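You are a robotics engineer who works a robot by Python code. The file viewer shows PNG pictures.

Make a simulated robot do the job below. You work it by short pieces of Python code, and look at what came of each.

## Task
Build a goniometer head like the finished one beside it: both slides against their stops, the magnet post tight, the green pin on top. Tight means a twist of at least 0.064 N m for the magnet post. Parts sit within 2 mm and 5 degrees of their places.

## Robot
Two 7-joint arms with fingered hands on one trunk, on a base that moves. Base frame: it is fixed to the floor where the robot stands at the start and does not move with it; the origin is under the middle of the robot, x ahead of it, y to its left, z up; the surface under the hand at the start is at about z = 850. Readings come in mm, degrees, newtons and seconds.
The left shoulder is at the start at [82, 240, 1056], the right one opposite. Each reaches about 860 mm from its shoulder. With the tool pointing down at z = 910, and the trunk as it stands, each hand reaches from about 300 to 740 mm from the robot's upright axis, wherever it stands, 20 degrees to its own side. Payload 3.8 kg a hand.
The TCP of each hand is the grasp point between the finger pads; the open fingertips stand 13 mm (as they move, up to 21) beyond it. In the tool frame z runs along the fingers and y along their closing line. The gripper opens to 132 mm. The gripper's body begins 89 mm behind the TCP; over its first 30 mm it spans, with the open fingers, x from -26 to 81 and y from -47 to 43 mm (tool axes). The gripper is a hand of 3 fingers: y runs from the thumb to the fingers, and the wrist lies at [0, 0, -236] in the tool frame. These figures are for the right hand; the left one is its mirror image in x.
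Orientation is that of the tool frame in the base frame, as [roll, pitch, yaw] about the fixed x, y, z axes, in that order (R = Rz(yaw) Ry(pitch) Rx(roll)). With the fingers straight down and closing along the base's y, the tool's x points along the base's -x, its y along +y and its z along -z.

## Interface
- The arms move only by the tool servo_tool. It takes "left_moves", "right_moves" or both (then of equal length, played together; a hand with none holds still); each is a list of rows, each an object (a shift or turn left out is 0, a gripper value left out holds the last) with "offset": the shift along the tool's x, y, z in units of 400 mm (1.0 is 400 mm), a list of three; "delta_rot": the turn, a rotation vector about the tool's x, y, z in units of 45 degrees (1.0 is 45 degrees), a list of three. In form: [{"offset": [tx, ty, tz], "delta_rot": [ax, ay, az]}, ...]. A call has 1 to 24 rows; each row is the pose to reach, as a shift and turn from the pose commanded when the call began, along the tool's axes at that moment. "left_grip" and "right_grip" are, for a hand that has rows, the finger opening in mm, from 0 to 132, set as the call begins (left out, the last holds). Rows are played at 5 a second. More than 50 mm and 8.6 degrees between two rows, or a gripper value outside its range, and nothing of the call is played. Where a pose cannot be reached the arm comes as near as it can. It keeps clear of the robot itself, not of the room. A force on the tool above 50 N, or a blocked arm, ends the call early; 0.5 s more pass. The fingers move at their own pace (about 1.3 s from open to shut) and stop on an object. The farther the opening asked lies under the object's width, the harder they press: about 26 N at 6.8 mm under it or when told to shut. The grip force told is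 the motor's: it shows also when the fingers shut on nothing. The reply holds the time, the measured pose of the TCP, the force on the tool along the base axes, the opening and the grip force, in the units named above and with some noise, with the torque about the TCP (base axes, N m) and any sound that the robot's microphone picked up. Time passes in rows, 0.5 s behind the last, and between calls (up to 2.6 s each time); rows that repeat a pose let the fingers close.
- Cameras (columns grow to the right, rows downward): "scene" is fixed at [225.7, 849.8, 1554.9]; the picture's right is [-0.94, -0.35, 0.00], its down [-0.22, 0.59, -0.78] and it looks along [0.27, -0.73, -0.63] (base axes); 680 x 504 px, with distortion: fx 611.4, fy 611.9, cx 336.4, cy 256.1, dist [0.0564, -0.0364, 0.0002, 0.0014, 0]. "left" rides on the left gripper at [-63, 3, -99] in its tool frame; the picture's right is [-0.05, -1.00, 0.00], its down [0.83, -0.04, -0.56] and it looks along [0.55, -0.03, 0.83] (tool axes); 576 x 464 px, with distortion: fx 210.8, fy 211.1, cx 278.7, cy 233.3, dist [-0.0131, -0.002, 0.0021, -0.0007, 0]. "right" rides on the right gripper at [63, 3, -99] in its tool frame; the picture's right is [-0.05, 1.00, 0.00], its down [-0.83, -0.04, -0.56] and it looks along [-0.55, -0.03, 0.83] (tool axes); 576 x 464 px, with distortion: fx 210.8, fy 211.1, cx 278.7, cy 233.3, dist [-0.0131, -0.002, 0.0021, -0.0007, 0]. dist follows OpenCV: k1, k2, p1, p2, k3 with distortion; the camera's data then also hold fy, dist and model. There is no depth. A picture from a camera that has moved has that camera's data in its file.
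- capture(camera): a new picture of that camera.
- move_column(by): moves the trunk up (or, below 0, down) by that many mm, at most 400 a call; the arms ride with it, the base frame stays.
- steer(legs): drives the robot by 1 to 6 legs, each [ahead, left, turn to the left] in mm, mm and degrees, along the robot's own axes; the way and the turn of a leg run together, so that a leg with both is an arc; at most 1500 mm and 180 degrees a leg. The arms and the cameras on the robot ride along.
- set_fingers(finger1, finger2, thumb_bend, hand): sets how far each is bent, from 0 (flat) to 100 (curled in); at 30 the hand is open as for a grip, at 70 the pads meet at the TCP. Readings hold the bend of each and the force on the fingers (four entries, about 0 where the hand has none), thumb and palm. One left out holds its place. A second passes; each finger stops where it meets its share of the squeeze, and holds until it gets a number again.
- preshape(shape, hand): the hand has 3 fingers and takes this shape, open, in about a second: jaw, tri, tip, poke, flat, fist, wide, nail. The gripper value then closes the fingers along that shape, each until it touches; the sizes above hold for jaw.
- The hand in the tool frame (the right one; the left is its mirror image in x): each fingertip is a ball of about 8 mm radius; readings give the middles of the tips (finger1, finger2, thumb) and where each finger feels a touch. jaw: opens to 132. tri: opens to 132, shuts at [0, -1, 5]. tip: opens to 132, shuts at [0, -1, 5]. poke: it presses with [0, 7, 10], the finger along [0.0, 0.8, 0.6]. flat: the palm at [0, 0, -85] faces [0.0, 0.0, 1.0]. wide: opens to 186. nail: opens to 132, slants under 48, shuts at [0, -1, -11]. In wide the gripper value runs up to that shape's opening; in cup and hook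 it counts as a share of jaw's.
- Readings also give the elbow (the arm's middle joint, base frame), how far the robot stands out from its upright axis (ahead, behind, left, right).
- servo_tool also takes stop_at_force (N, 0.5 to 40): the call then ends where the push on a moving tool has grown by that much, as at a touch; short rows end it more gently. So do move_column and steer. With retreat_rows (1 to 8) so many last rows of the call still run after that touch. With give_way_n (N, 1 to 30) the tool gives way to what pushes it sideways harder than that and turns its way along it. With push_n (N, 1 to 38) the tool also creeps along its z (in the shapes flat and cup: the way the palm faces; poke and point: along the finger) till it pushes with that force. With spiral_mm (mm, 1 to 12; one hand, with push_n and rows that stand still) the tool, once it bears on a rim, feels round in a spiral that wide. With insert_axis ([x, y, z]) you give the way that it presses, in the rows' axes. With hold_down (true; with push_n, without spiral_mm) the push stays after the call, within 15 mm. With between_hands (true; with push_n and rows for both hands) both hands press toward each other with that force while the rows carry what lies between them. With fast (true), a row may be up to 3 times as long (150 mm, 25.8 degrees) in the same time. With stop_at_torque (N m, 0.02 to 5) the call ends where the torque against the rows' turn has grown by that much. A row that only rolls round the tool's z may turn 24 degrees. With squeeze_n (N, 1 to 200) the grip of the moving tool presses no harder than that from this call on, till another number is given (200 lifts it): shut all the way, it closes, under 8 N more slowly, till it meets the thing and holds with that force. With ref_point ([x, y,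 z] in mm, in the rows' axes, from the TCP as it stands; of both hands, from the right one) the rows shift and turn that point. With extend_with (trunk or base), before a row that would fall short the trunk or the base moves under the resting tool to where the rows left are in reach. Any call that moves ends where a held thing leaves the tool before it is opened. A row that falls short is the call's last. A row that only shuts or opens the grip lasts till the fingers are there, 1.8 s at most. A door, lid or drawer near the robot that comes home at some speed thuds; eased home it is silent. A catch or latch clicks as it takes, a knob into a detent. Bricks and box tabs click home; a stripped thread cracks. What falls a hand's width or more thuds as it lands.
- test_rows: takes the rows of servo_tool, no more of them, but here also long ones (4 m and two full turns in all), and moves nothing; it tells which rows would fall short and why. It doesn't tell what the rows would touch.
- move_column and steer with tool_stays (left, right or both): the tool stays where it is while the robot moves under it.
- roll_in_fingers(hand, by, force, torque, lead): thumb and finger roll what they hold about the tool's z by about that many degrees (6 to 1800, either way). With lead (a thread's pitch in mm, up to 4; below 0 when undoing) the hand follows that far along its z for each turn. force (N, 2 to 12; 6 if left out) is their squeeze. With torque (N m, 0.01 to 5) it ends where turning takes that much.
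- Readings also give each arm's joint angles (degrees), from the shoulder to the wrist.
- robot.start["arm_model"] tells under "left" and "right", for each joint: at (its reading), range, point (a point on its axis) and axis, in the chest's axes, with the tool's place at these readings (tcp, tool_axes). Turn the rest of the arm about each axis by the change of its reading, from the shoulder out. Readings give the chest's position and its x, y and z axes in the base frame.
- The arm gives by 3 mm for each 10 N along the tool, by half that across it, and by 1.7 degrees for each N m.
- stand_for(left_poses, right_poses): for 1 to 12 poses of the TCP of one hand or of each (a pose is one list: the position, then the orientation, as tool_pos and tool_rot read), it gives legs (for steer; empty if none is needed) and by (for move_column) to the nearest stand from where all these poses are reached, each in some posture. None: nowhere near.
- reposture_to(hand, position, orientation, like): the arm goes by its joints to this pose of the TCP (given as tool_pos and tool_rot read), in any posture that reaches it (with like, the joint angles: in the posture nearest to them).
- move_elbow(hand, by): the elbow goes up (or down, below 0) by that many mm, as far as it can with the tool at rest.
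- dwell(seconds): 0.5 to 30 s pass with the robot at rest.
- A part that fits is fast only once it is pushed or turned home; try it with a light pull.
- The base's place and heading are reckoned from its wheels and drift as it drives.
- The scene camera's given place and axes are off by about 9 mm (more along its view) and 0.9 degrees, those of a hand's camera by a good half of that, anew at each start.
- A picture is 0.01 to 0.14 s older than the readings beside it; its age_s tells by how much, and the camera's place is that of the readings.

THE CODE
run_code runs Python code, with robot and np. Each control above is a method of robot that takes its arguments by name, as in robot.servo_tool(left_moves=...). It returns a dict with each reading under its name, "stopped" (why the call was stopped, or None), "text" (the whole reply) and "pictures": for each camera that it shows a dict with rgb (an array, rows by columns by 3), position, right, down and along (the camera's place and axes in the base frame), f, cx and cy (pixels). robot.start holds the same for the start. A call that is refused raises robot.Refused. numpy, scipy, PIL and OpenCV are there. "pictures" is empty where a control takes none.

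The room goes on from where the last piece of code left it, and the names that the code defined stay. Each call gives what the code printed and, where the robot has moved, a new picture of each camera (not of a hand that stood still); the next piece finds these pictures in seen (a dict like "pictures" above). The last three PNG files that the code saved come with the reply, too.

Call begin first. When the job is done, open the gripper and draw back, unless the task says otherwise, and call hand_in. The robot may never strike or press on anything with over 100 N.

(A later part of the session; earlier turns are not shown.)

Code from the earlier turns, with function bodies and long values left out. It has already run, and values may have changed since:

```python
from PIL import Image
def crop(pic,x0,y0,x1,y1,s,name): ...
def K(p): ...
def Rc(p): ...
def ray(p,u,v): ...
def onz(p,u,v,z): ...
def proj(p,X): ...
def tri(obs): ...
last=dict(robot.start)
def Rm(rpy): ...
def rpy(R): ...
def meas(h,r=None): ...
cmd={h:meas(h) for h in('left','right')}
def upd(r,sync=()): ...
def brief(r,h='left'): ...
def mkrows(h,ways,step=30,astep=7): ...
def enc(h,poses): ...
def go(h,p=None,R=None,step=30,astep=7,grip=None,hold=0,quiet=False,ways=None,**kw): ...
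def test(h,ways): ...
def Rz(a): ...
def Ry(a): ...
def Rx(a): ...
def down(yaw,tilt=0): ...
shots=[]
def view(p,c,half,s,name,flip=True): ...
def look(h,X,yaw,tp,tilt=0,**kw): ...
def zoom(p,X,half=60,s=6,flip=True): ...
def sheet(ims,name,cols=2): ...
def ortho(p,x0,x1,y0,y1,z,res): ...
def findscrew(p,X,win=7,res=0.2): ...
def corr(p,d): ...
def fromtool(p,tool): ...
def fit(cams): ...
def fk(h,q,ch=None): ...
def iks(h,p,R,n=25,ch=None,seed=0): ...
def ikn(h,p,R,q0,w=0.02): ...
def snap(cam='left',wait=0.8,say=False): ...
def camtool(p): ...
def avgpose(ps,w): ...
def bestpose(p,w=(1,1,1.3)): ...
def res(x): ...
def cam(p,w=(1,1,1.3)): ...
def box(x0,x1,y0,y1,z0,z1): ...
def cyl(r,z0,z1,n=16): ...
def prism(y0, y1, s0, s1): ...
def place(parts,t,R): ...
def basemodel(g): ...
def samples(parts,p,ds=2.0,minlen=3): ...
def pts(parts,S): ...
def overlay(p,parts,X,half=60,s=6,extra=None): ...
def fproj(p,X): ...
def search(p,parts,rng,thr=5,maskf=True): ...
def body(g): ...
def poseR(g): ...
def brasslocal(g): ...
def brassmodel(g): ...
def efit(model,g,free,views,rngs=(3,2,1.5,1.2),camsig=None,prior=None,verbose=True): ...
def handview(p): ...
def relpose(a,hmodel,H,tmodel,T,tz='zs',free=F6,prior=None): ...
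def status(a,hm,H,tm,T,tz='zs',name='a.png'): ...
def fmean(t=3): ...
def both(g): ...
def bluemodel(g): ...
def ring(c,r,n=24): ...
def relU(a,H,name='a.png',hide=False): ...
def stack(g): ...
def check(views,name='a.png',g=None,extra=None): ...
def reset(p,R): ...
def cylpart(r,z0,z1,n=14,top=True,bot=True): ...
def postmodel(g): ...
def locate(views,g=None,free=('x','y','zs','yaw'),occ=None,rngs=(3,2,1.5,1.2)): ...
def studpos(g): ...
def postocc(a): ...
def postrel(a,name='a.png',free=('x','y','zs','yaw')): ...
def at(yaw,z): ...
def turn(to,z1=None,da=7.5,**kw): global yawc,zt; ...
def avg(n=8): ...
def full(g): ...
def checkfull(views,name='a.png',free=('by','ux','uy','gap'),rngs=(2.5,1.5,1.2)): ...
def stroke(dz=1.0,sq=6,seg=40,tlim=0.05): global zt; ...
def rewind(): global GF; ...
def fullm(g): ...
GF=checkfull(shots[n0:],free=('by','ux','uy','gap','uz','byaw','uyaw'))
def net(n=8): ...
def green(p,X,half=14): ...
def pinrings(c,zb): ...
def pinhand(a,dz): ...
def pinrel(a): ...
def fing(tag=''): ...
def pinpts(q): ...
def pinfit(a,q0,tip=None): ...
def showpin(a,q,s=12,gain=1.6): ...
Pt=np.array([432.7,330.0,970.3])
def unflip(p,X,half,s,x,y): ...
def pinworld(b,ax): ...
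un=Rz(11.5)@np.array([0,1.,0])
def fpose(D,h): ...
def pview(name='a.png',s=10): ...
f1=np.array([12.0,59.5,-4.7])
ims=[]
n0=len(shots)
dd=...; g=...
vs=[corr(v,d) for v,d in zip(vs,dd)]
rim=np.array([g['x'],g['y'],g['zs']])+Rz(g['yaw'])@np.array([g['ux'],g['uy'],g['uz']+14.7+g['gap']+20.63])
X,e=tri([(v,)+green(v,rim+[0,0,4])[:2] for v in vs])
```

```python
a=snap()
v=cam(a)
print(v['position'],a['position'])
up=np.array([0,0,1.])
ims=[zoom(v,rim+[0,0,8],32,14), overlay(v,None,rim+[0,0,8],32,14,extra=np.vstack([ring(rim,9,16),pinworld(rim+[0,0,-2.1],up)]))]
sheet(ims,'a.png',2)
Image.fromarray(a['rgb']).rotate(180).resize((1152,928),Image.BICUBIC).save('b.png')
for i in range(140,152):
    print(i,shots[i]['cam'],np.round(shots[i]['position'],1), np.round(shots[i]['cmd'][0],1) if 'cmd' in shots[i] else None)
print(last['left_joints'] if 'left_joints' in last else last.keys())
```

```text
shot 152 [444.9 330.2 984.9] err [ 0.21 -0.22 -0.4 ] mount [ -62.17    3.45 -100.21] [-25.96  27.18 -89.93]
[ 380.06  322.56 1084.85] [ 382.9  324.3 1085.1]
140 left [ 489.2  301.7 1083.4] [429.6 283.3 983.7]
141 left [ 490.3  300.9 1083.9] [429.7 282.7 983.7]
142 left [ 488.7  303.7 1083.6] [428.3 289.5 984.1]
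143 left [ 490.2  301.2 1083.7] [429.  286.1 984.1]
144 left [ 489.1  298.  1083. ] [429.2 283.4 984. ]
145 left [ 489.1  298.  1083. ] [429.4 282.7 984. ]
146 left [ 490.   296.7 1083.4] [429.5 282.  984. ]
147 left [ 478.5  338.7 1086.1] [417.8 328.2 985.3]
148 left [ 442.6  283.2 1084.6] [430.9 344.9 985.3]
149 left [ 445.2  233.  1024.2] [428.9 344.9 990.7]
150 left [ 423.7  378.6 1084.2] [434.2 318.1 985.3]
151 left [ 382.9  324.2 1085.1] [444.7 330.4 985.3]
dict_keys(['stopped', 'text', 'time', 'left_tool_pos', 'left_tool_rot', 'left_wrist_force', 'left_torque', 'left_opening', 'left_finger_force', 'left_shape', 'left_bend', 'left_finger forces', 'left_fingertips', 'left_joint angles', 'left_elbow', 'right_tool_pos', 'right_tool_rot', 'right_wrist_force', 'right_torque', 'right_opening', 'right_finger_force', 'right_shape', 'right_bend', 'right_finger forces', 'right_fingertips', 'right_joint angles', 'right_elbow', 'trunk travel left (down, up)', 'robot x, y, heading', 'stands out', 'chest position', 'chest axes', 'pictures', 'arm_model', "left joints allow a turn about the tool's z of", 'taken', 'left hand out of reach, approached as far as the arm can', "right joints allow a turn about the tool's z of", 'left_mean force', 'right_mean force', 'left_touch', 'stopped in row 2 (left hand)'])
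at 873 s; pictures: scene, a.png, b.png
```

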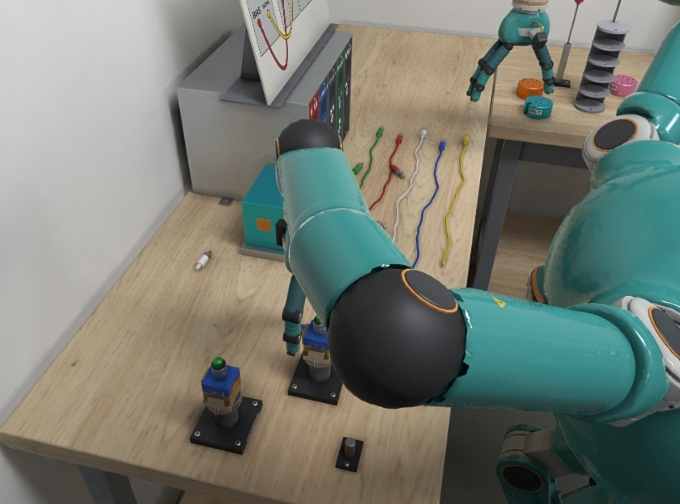

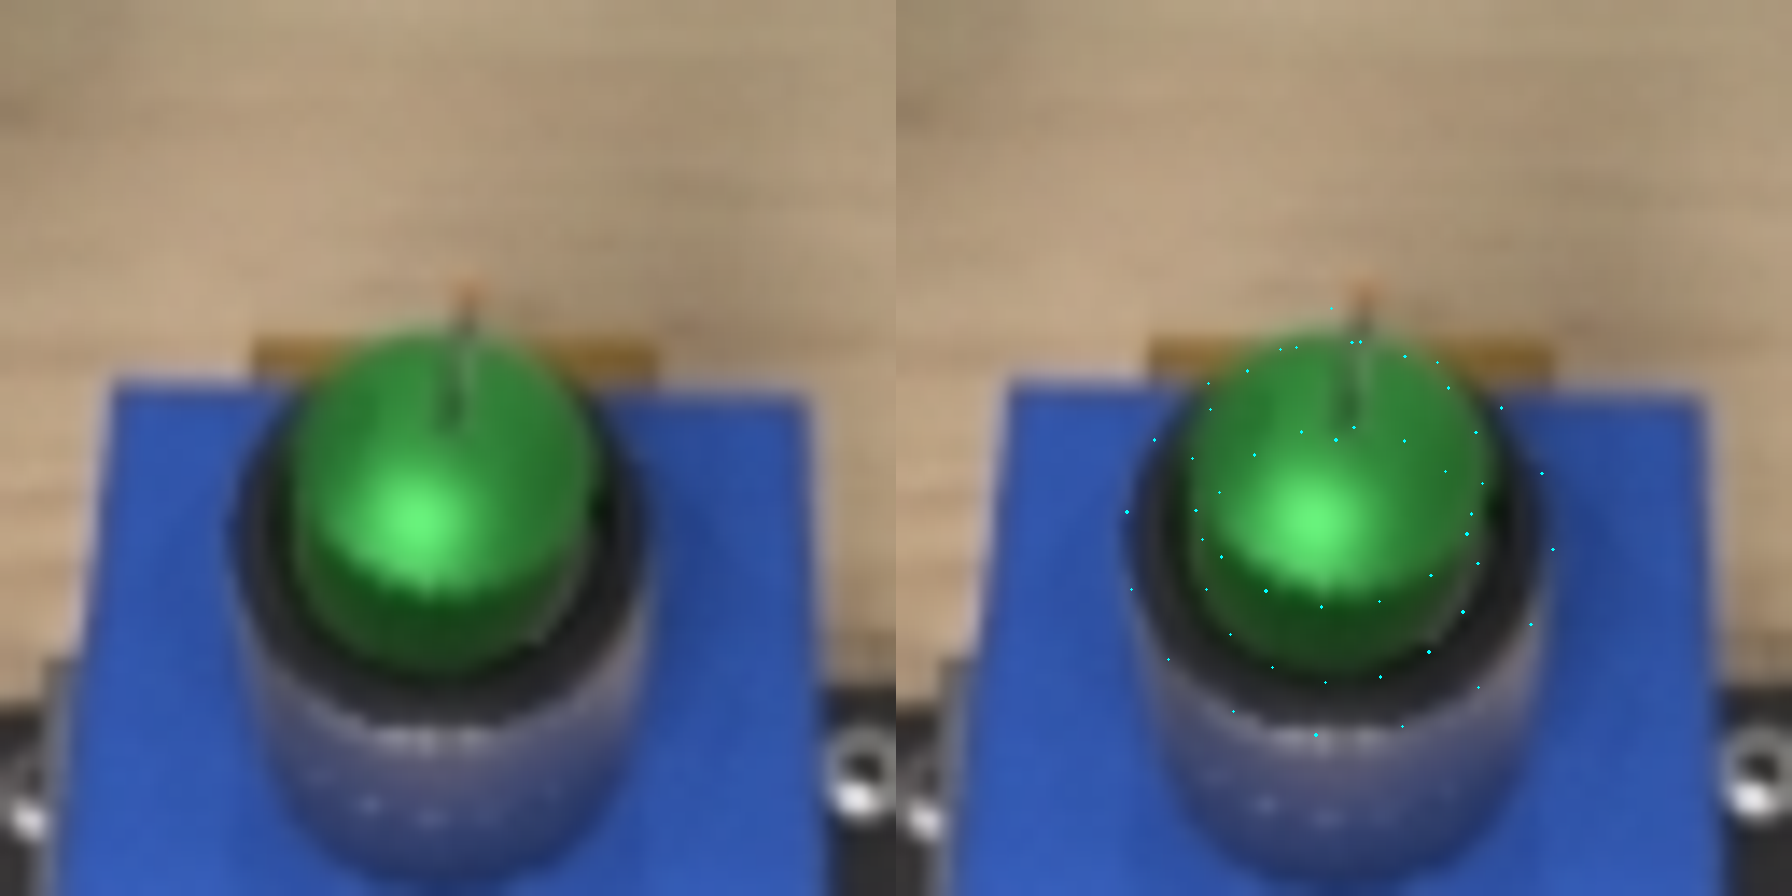

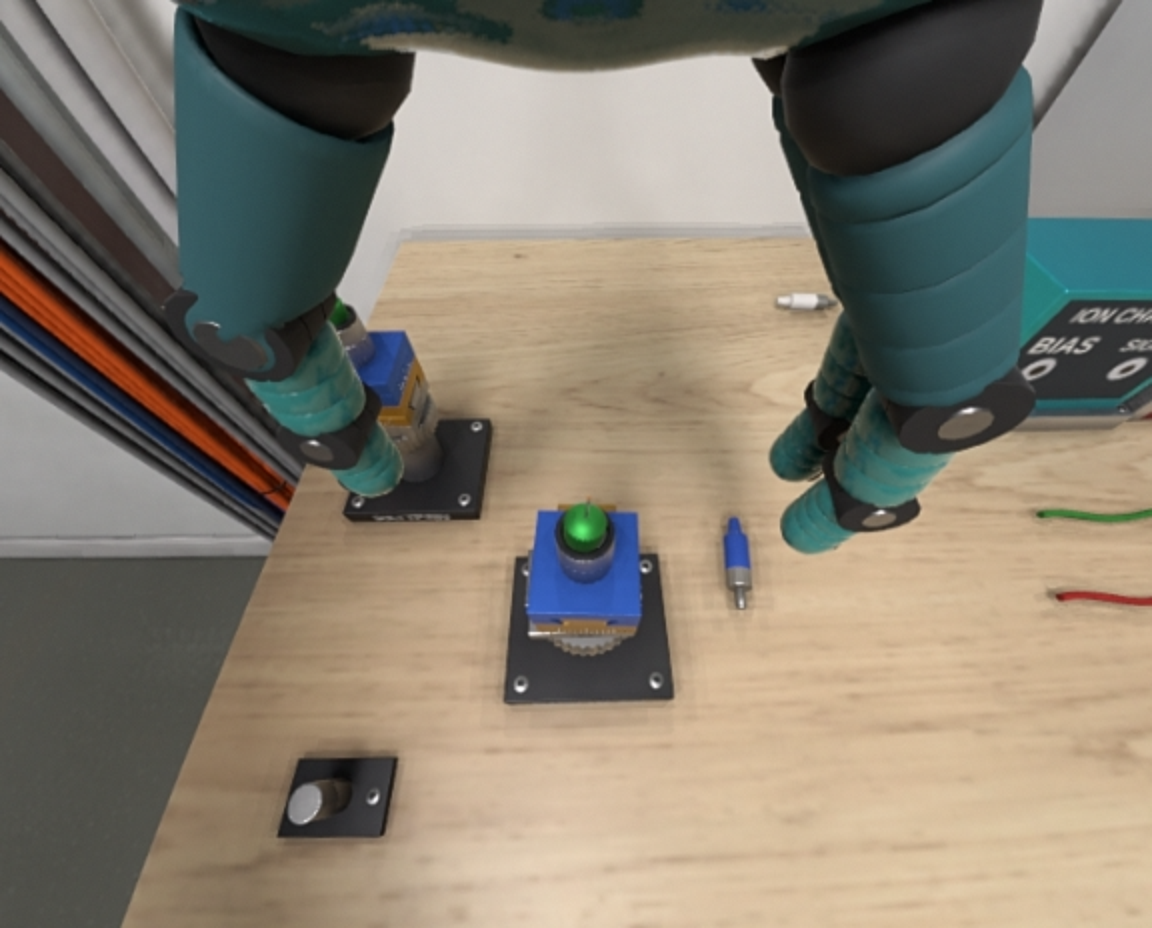

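```python
p0=cmd['left'][0].copy()
Mo=np.array([519.9,445,rim[2]])
dM=Mo-rim
print(robot.test_rows(left_moves=enc('left',mkrows('left',[(p0+[0,0,45],None),(p0+dM+[0,0,45],None),(p0+dM,None)],30,7)))['text'][:300])
go('left',p0+[0,0,45],quiet=True)
go('left',p0+dM+[0,0,45],quiet=True)
go('left',p0+dM,step=15)
a=snap(); vm=cam(a)
ims=[zoom(cam(shots[152]),rim+[0,0,8],32,14),zoom(vm,Mo+[0,0,8],32,14)]
sheet(ims,'a.png',2)
```

```text
every row is in reach
left fingertips at the last pose, as now bent (base frame): [[523.0, 383.0, 979.0], [547.0, 383.0, 980.0], [530.0, 510.0, 981.0]]
t 876.5 stop None pos [532.2, 445.9, 986.1] rot [-179.9, 0.0, 2.2] F [-0.5, 0.4, 0.1] T [-0.03, 0.0, -0.02] open 109.1 gf 0.0 q [144.7, 81.0, -107.8, 92.1, -65.1, 88.3, 127.7]
   > left joints allow a turn about the tool's z of: [300.0, -50.0]
shot 153 [532.  445.5 986.3] err [-0.46 -0.23  1.  ] mount [-60.84   2.5  -97.7 ] [-25.92  27.16 -90.09]
at 877 s; pictures: scene, left, a.png
```

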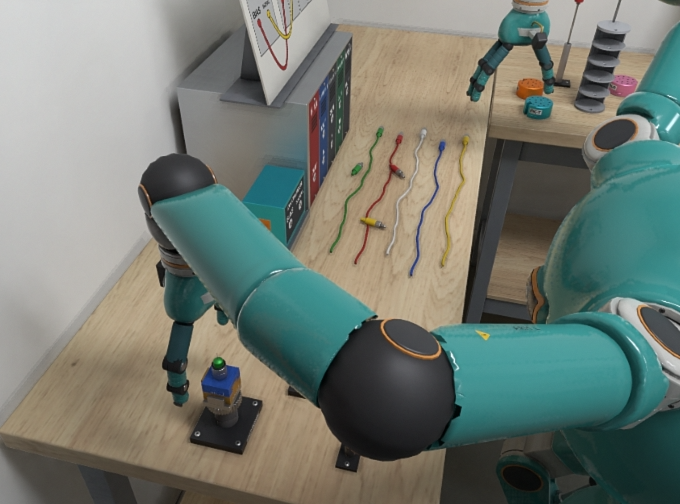

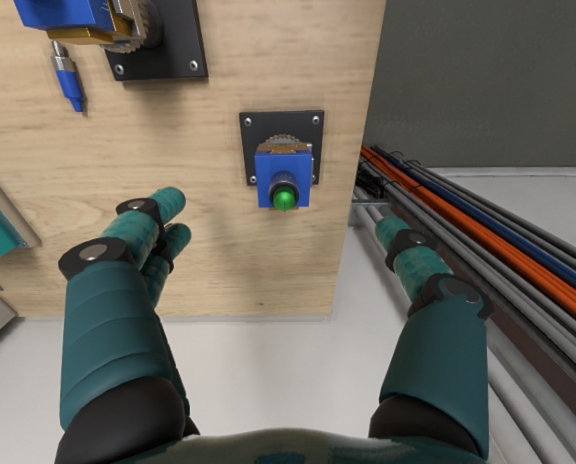

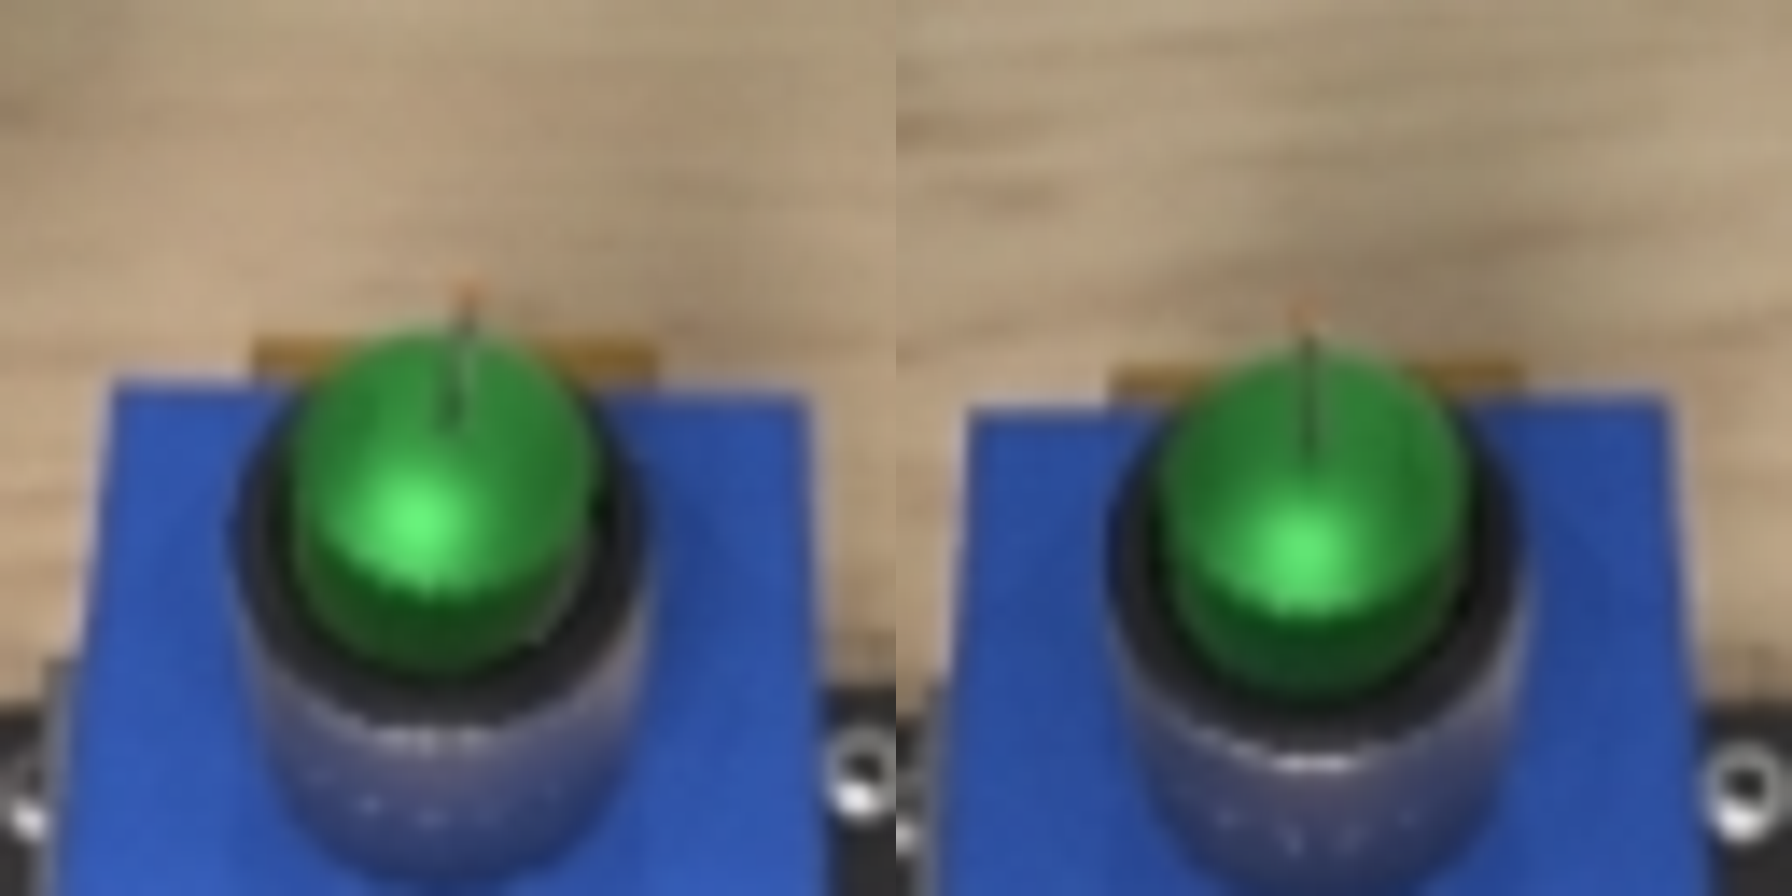

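```python
print('un',un)
go('left',cmd['left'][0]+[0,0,50],quiet=True)
pc=np.array([rim[0],rim[1]-10,1035.])
go('left',pc,quiet=True)
go('left',ways=[(pc,down(125)),(pc,down(68)),(pc,down(11.5))],astep=8,grip=104)
ims=[]
for i in [147,148,149,150,151,152]:
    v=cam(shots[i])
    g,dd=efit(lambda g:full(g)+[(cyl(7.5,0,11)+Pt,[])],GF,['x','y','zs','by'],[v],rngs=(2.5,1.5,1.2),prior={'zs':(919,.4),'by':(-.4,.5)},verbose=False)
    ims.append(overlay(v,None,rim+[0,0,10],28,10,extra=np.vstack([ring(rim,9,16),pinworld(rim+[0,0,-2.1],up)[-2:]])))
sheet(ims,'a.png',3)
```

```text
un [-0.2   0.98  0.  ]
t 885.4 stop None pos [432.7, 319.9, 1034.4] rot [179.9, -0.1, -168.6] F [0.1, 0.4, 0.3] T [0.05, 0.0, 0.02] open 103.6 gf 0.1 q [139.2, 76.5, -80.7, 111.7, -60.9, 97.7, -11.3]
   > left joints allow a turn about the tool's z of: [170.0, -190.0]
at 885 s; pictures: scene, left, a.png
```

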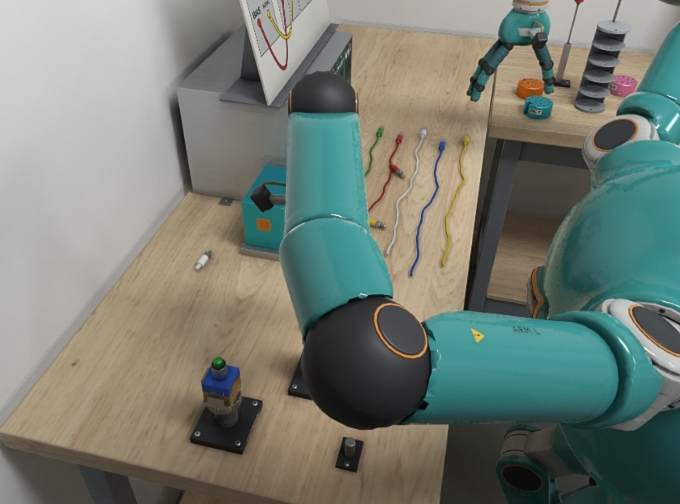

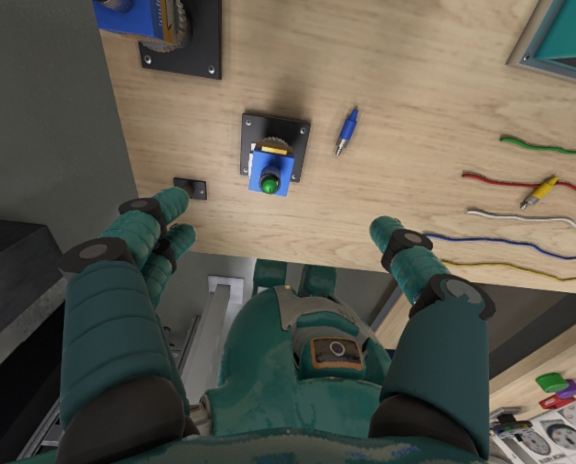

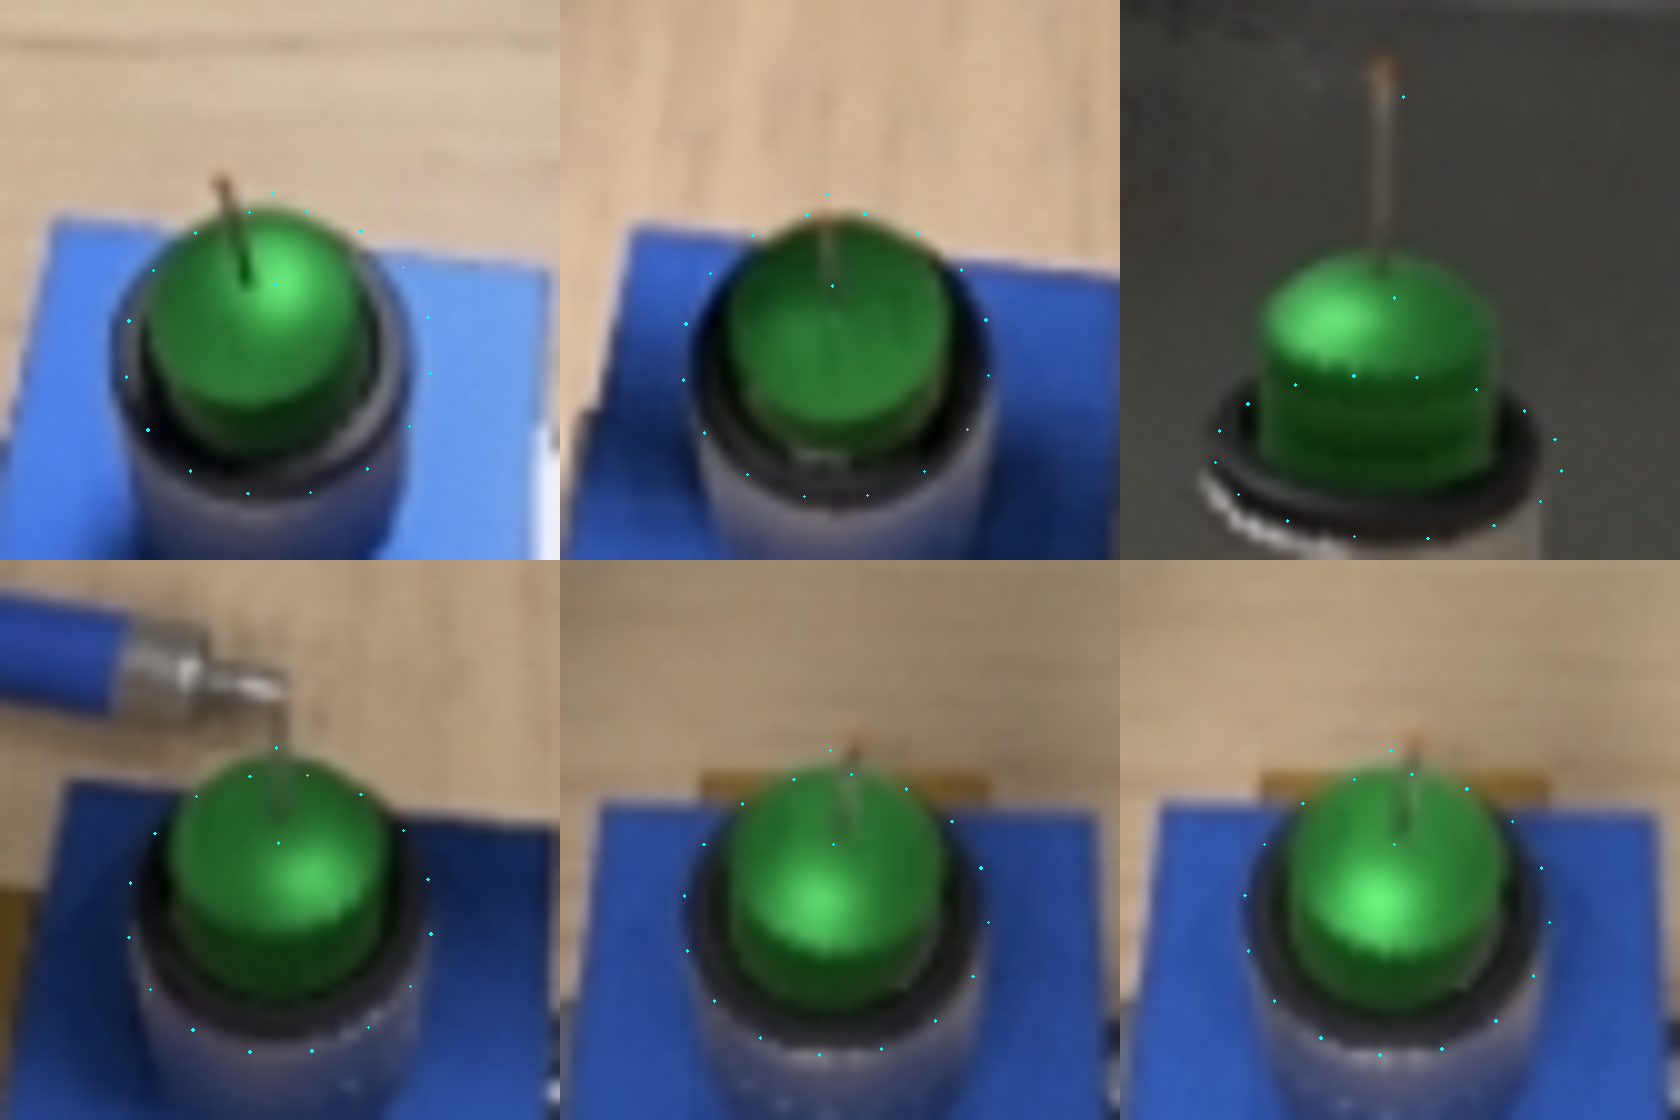

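```python
u2=np.array([0.08,0.997,0])
def fp2(D,h): return rim+u2*D+[0,0,h]-Rz(11.5)@f1
def fp45(s): return fp2(0.1+s*0.7071,1.35+s*0.7071)
print(cmd['left'][0],fp2(25,45))
go('left',fp2(25,50),quiet=True,step=15)
go('left',fp2(21,20),quiet=True,step=8)
go('left',fp45(21),quiet=True,step=3,hold=2)
im1=pview()
go('left',fp45(18.5),quiet=True,step=1,hold=2)
im2=pview()
sheet([im1,im2],'a.png',2)
```

```text
[ 432.14  319.69 1035.  ] [ 434.24  293.92 1020.34]
shot 154 [432.8 284.1 991.7] err [-0.64  0.2   0.16] mount [-64.44   2.94 -99.53] [-25.89  27.22 -90.14]
ball rel rim [ 3.72 14.84 16.02] by -0.47 ff [0.1, 0.1, 0.0, 0.1, 0.1, 0.0]
shot 155 [433.3 280.  989. ] err [ 0.01 -2.14 -0.77] mount [-62.7    5.44 -99.22] [-25.87  27.28 -90.25]
ball rel rim [ 3.05 12.78 13.65] by -0.22 ff [0.1, 0.1, 0.1, 0.0, 0.0, 0.0]
at 891 s; pictures: scene, left, a.png
```

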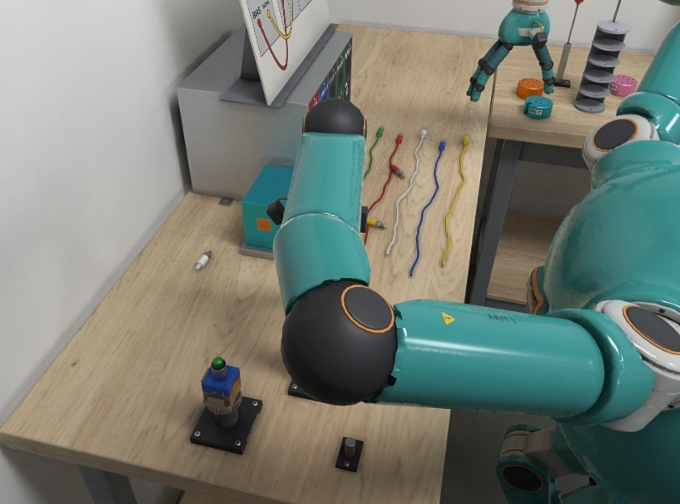

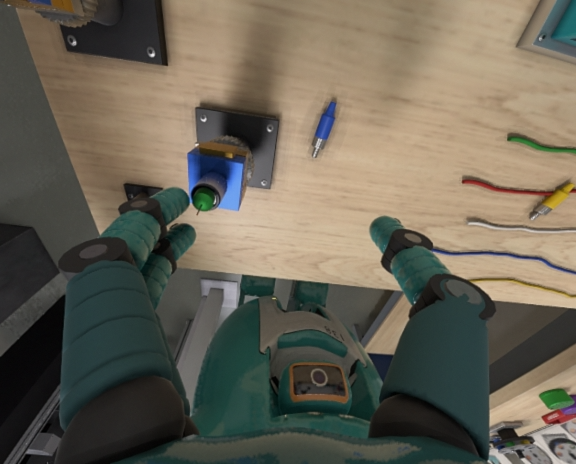

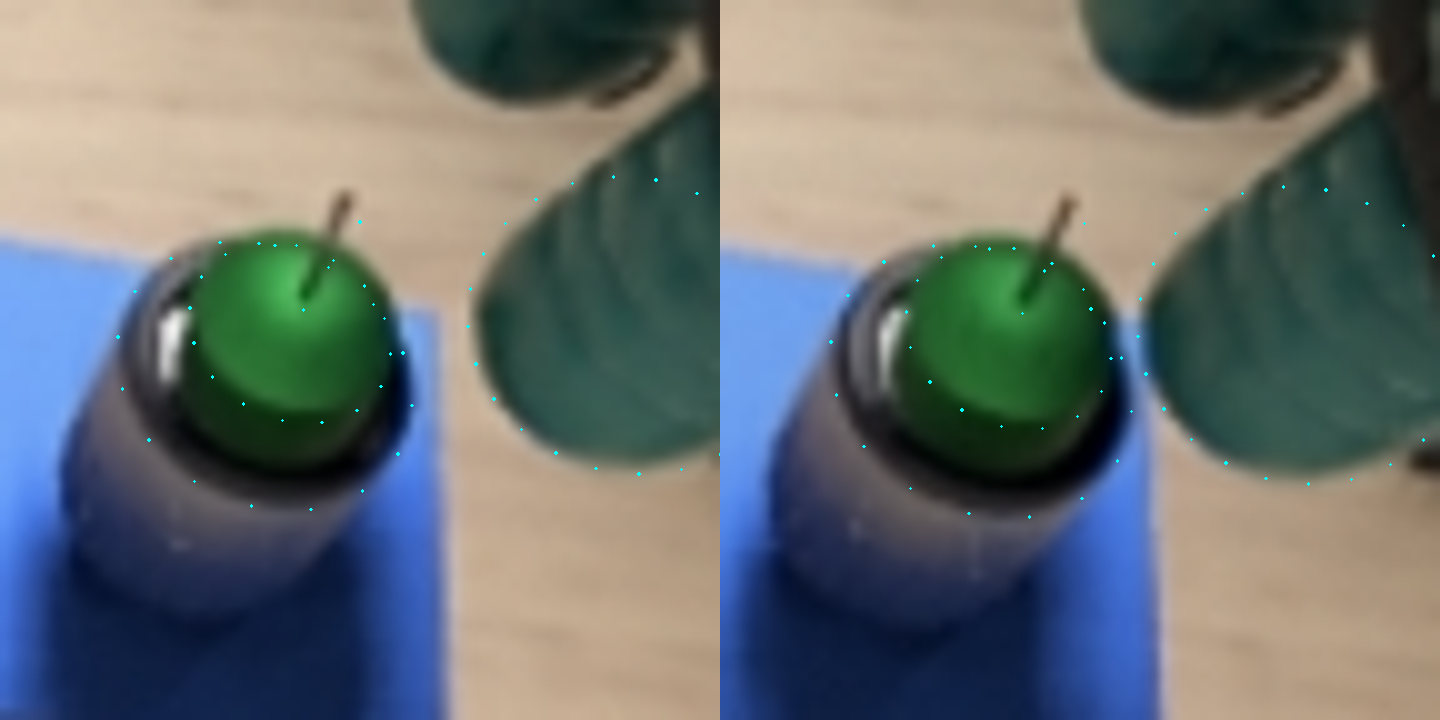

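```python
ims=[]
for s in [17.0,16.2,15.6,15.0]:
    go('left',fp45(s),quiet=True,step=0.5,hold=1)
    print('s',s); ims.append(pview(s=8))
    if max(last['left_finger forces'])>1.2: break
sheet(ims,'a.png',2)
```

```text
s 17.0
shot 156 [433.4 281.5 987.7] err [ 0.19  0.42 -1.01] mount [ -62.53    2.11 -100.22] [-25.94  27.16 -90.22]
ball rel rim [ 3.09 12.77 12.8 ] by -0.24 ff [0.0, 0.0, 0.0, 0.1, 0.0, 0.0]
s 16.2
shot 157 [432.8 282.2 987.2] err [-0.36  1.68 -0.95] mount [ -60.98    0.99 -100.01] [-25.88  27.18 -90.17]
ball rel rim [ 2.23 11.61 12.37] by -0.21 ff [0.3, 0.1, 0.0, 0.1, 0.0, 0.0]
s 15.6
shot 158 [432.8 282.3 987.2] err [-0.33  2.21 -0.52] mount [ -60.96    0.89 -100.01] [-25.87  27.18 -90.17]
ball rel rim [ 2.28 11.6  12.11] by -0.2 ff [0.3, 0.1, 0.1, 0.0, 0.0, 0.0]
s 15.0
shot 159 [431.8 279.7 987.8] err [-1.3   0.03  0.5 ] mount [-63.21   3.4  -98.32] [-25.81  27.28 -90.28]
ball rel rim [ 2.47 10.88 11.76] by -0.15 ff [0.7, 0.0, 0.1, 0.1, 0.1, 0.0]
at 896 s; pictures: scene, a.png
```

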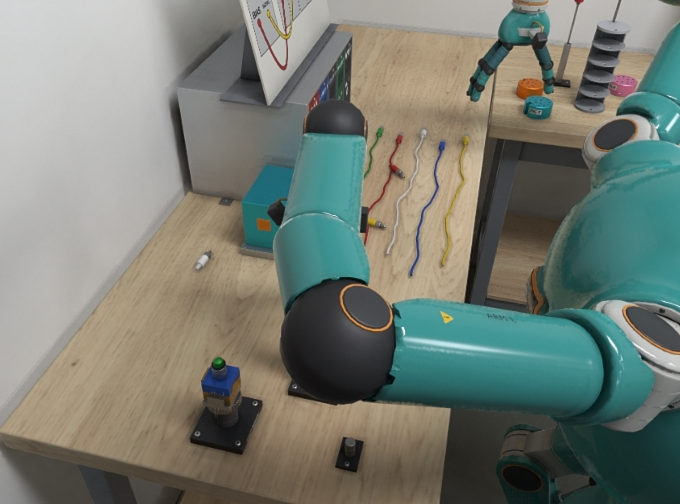

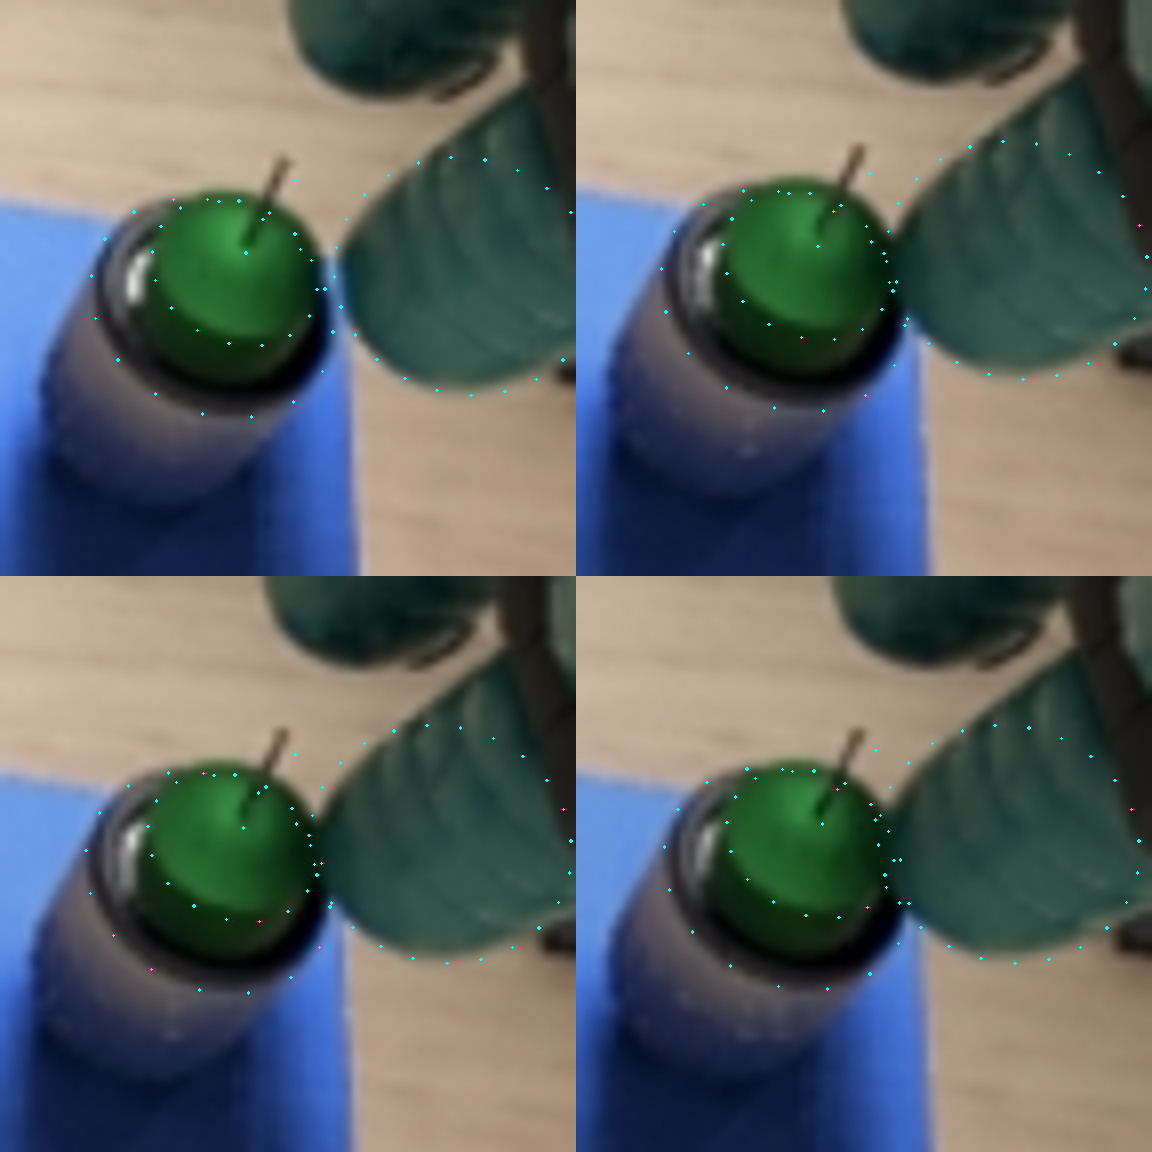

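```python
ims=[]
pb=fp45(15.0)
for dz in [0.7,1.4,2.1,2.8]:
    go('left',pb+[0,0,-dz],quiet=True,step=0.5,hold=1)
    print('dz',dz); ims.append(pview(s=8)); print(last['left_wrist_force'],last['left_touch'] if 'left_touch' in last else None,last['left_fingertips'])
    if max(last['left_finger forces'])>2.3: break
sheet(ims,'a.png',2)
```

```text
dz 0.7
shot 160 [434.  279.1 987.7] err [ 0.9  -0.57  1.1 ] mount [-60.96   4.37 -97.61] [-25.86  27.25 -90.23]
ball rel rim [ 2.48 10.98 11.29] by -0.18 ff [0.7, 0.1, 0.0, 0.1, 0.0, 0.0]
[0.4, 1.0, 0.5] [[-10.1, 53.6, 8.7], None, None] [[-11.9, 60.5, 5.4], [11.5, 59.5, 4.3], [-0.1, -60.8, 3.8]]
dz 1.4
shot 161 [433.5 279.5 985.9] err [ 0.4  -0.17  0.  ] mount [-62.13   3.11 -99.62] [-25.87  27.23 -90.2 ]
ball rel rim [ 2.58 10.91 10.3 ] by -0.01 ff [0.4, 0.0, 0.0, 0.0, 0.1, 0.0]
[0.4, -0.3, 0.2] [[-10.1, 52.6, 7.4], None, None] [[-11.9, 60.5, 5.4], [11.5, 59.5, 4.3], [-0.1, -60.8, 3.8]]
dz 2.1
shot 162 [433.5 279.4 986. ] err [ 0.4  -0.27  0.8 ] mount [-62.03   3.13 -99.62] [-25.89  27.2  -90.21]
ball rel rim [ 2.59 10.97 10.21] by 0.03 ff [0.5, 0.0, 0.0, 0.0, 0.0, 0.1]
[0.6, 0.3, 0.5] [[-10.2, 53.3, 6.6], None, None] [[-11.9, 60.5, 5.4], [11.5, 59.5, 4.3], [-0.1, -60.8, 3.8]]
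dz 2.8
shot 163 [433.2 280.8 984.8] err [0.1  1.13 0.3 ] mount [-63.16   2.18 -99.32] [-25.79  27.27 -90.26]
ball rel rim [ 2.5  11.33  9.19] by 0.05 ff [1.0, 0.0, 0.0, 0.1, 0.0, 0.1]
[-0.3, 0.1, -1.1] [[-10.1, 54.1, 7.6], None, None] [[-11.7, 59.8, 4.9], [11.5, 59.5, 4.3], [-0.1, -60.8, 3.8]]
at 902 s; pictures: scene, a.png
```

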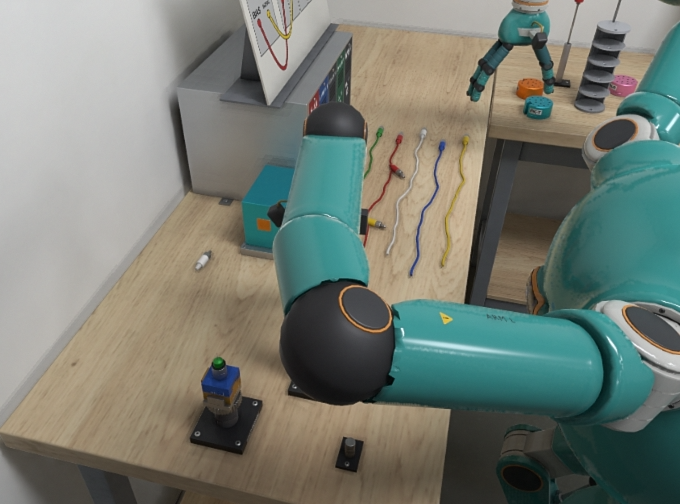

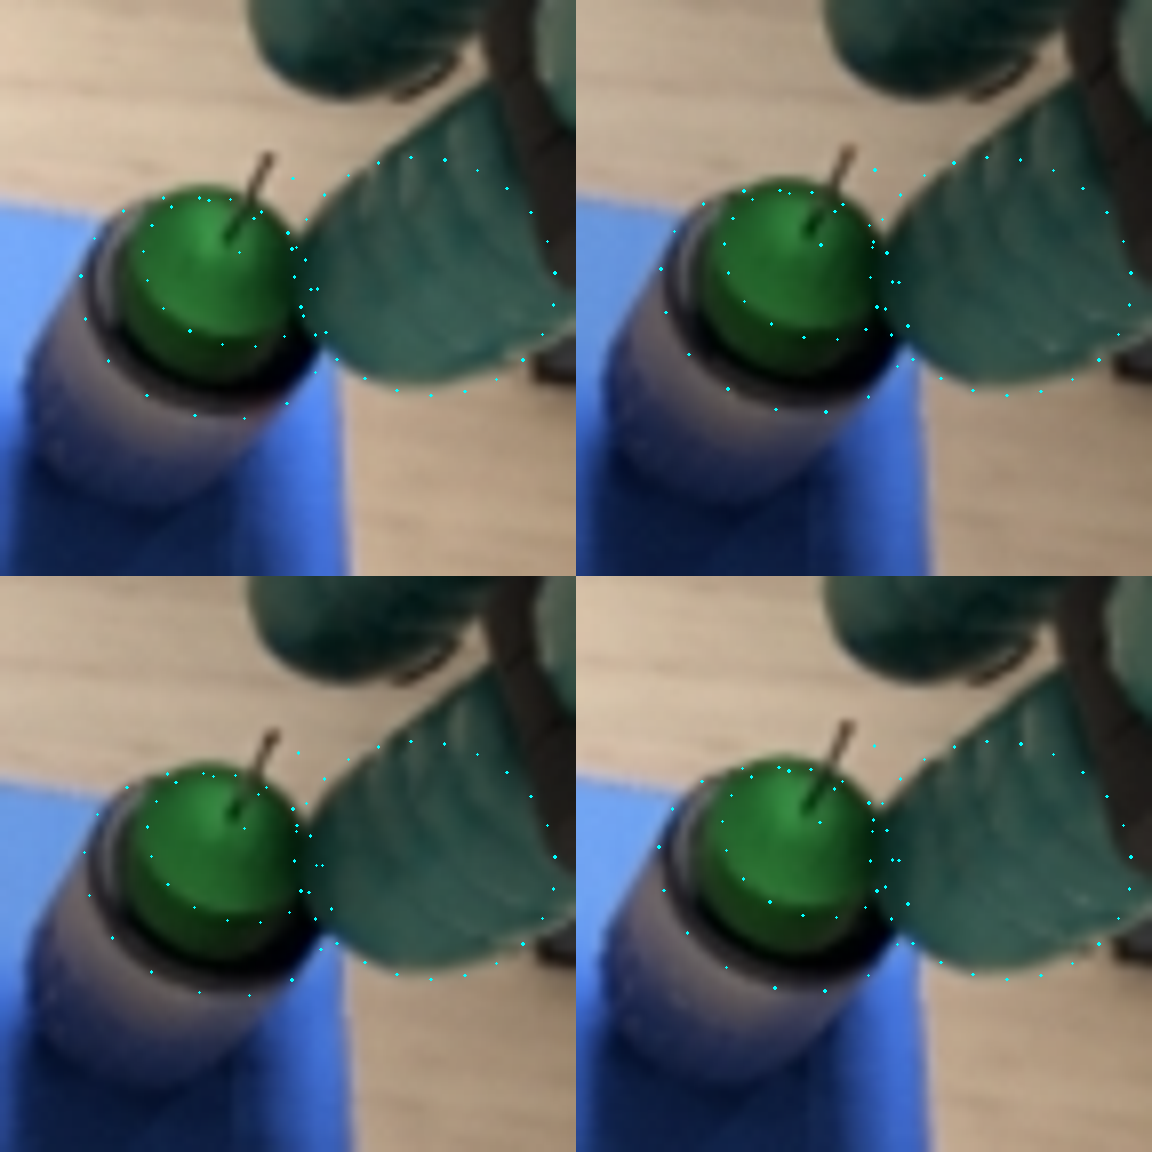

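```python
go('left',fp2(15,12),quiet=True,step=0.8)
go('left',fp2(22,16),quiet=True,step=3,hold=1)
im0=pview(s=8)
go('left',fp2(28,45),quiet=True,step=10)
def lookpin(yaw,X=None):
    X=rim if X is None else X
    R=down(yaw); p=X+Rz(yaw)@np.array([-12.6,-0.3,14.7])
    return p,R
p,R=lookpin(4)
go('left',p+[0,0,30],R,quiet=True,step=15,grip=110)
go('left',p,R,quiet=True,step=10)
a=snap(); v=cam(a)
def pinov(a,half=28,s=14):
    v=cam(a)
    g,dd=efit(lambda g:full(g)+[(cyl(7.5,0,11)+Pt,[])],GF,['x','y','zs','by'],[v],rngs=(2.5,1.5,1.2),prior={'zs':(919,.4),'by':(-.4,.5)},verbose=False)
    r_=np.array([g['x'],g['y'],g['zs']])+Rz(g['yaw'])@np.array([g['ux'],g['uy'],g['uz']+14.7+g['gap']+20.63])
    return overlay(v,None,r_+[0,0,8],half,s,extra=np.vstack([ring(r_,9,16),pinworld(r_+[0,0,-2.1],up)[-2:]]))
sheet([pinov(a)],'a.png',1); im0.save('b.png')
```

```text
shot 164 [434.2 290.7 991.3] err [ 0.2  -0.23 -0.04] mount [-61.66   3.3  -99.12] [-25.86  27.22 -90.16]
ball rel rim [ 5.48 21.45 15.82] by 0.19 ff [0.0, 0.0, 0.0, 0.1, 0.0, 0.1]
shot 165 [418.8 329.  984.1] err [-0.79  0.49 -1.24] mount [ -63.81    1.96 -100.09] [-26.11  27.34 -89.89]
at 909 s; pictures: scene, left, a.png, b.png
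```

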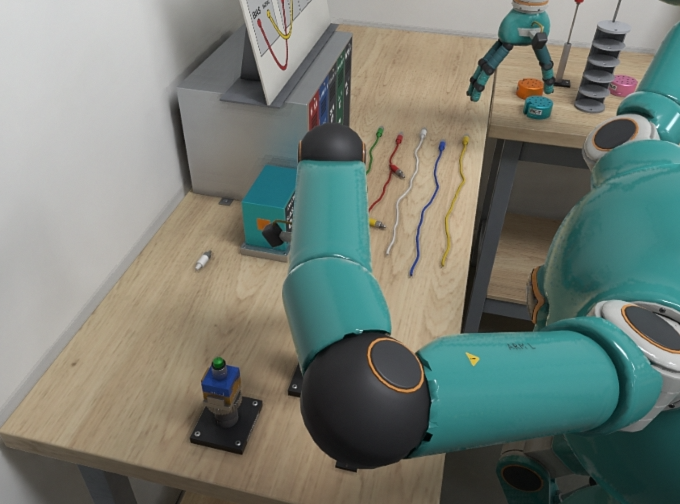

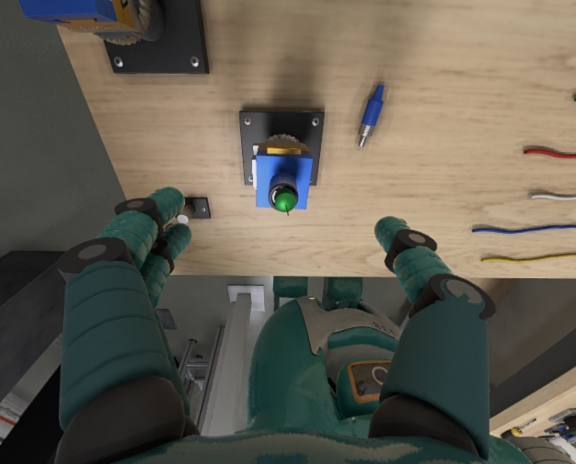

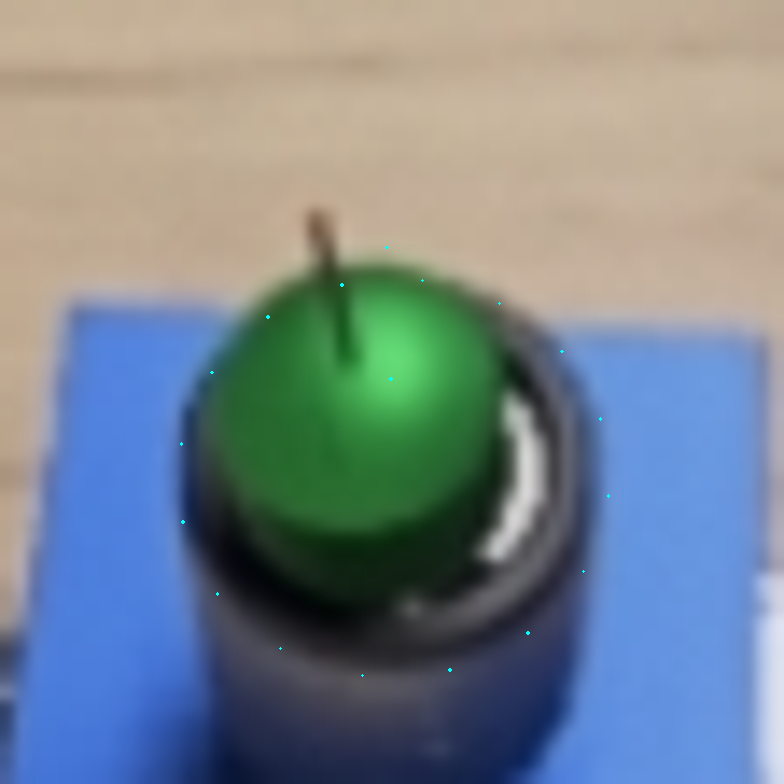

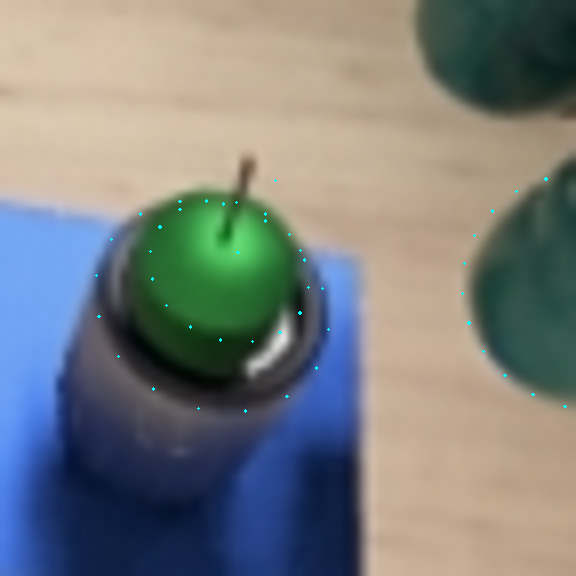

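```python
for i in range(100,146):
    s=shots[i]
    print(i,s['cam'],np.round(s['position'],0), np.round(s['cmd'][0],1) if 'cmd' in s else None)
```

```text
100 left [ 442.  268. 1064.] [430.9 329.4 965.2]
101 left [ 445.  233. 1006.] [429.2 345.  973.5]
102 left [ 425.  392. 1065.] [435.8 331.2 966. ]
103 left [ 370.  326. 1064.] [432.7 332.8 966. ]
104 left [ 398.  439. 1019.] [337.3 430.1 918.6]
105 left [ 378.  471. 1019.] [341.9 422.1 918.6]
106 left [ 338.  481. 1012.] [350.7 419.7 913.6]
107 left [ 303.  453. 1012.] [359.6 425.6 913.6]
108 left [272. 470. 981.] [353.9 427.2 910.3]
109 left [336. 520. 922.] [353.7 407.4 902.8]
110 left [ 339.  492. 1045.] [349. 431. 945.]
111 left [ 339.  492. 1045.] [349. 431. 945.]
112 left [ 339.  492. 1045.] [349. 431. 945.]
113 left [ 339.  492. 1045.] [349. 431. 945.]
114 left [ 343.  493. 1003.] [354.1 432.1 903.3]
115 left [343. 493. 991.] [354.1 432.2 891.3]
116 left [343. 493. 991.] [354.1 432.2 891.3]
117 left [343. 493. 991.] [354.1 432.2 891.3]
118 left [343. 493. 991.] [354.1 432.2 891.3]
119 left [341. 493. 992.] [354.1 432.2 892.8]
120 left [343. 494. 993.] [354.1 432.2 894.8]
121 left [ 343.  493. 1004.] [354.1 432.2 906.3]
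122 left [ 427.  370. 1100.] [ 436.4  308.8 1000. ]
123 left [ 425.  392. 1087.] [436.1 330.5 987.8]
124 left [ 424.  392. 1086.] [435.9 330.9 985.8]
125 left [ 424.  392. 1086.] [436.  331.2 987.1]
126 left [ 424.  392. 1086.] [436.  331.2 987.1]
127 left [ 425.  392. 1087.] [435.4 332.3 986.7]
128 left [ 424.  392. 1086.] [436.  331.2 987.6]
129 left [ 426.  392. 1087.] [437.6 331.6 987.6]
130 left [ 426.  393. 1088.] [438.5 331.6 987.6]
131 left [ 428.  392. 1087.] [438.6 331.1 987.6]
132 left [ 428.  393. 1087.] [438.6 330.8 986. ]
133 left [ 427.  391. 1086.] [438.9 330.  986.1]
134 left [ 427.  391. 1086.] [438.9 330.  986.1]
135 left [ 427.  391. 1089.] [438.9 330.  988.1]
136 left [ 480.  339. 1085.] [417.8 328.2 985.3]
137 left [ 442.  282. 1086.] [430.9 344.9 985.3]
138 left [ 490.  301. 1084.] [428.9 286.8 983.8]
139 left [ 489.  302. 1083.] [429.4 284.1 983.7]
140 left [ 489.  302. 1083.] [429.6 283.3 983.7]
141 left [ 490.  301. 1084.] [429.7 282.7 983.7]
142 left [ 489.  304. 1084.] [428.3 289.5 984.1]
143 left [ 490.  301. 1084.] [429.  286.1 984.1]
144 left [ 489.  298. 1083.] [429.2 283.4 984. ]
145 left [ 489.  298. 1083.] [429.4 282.7 984. ]
at 909 s; pictures: none, as the robot has not moved
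```

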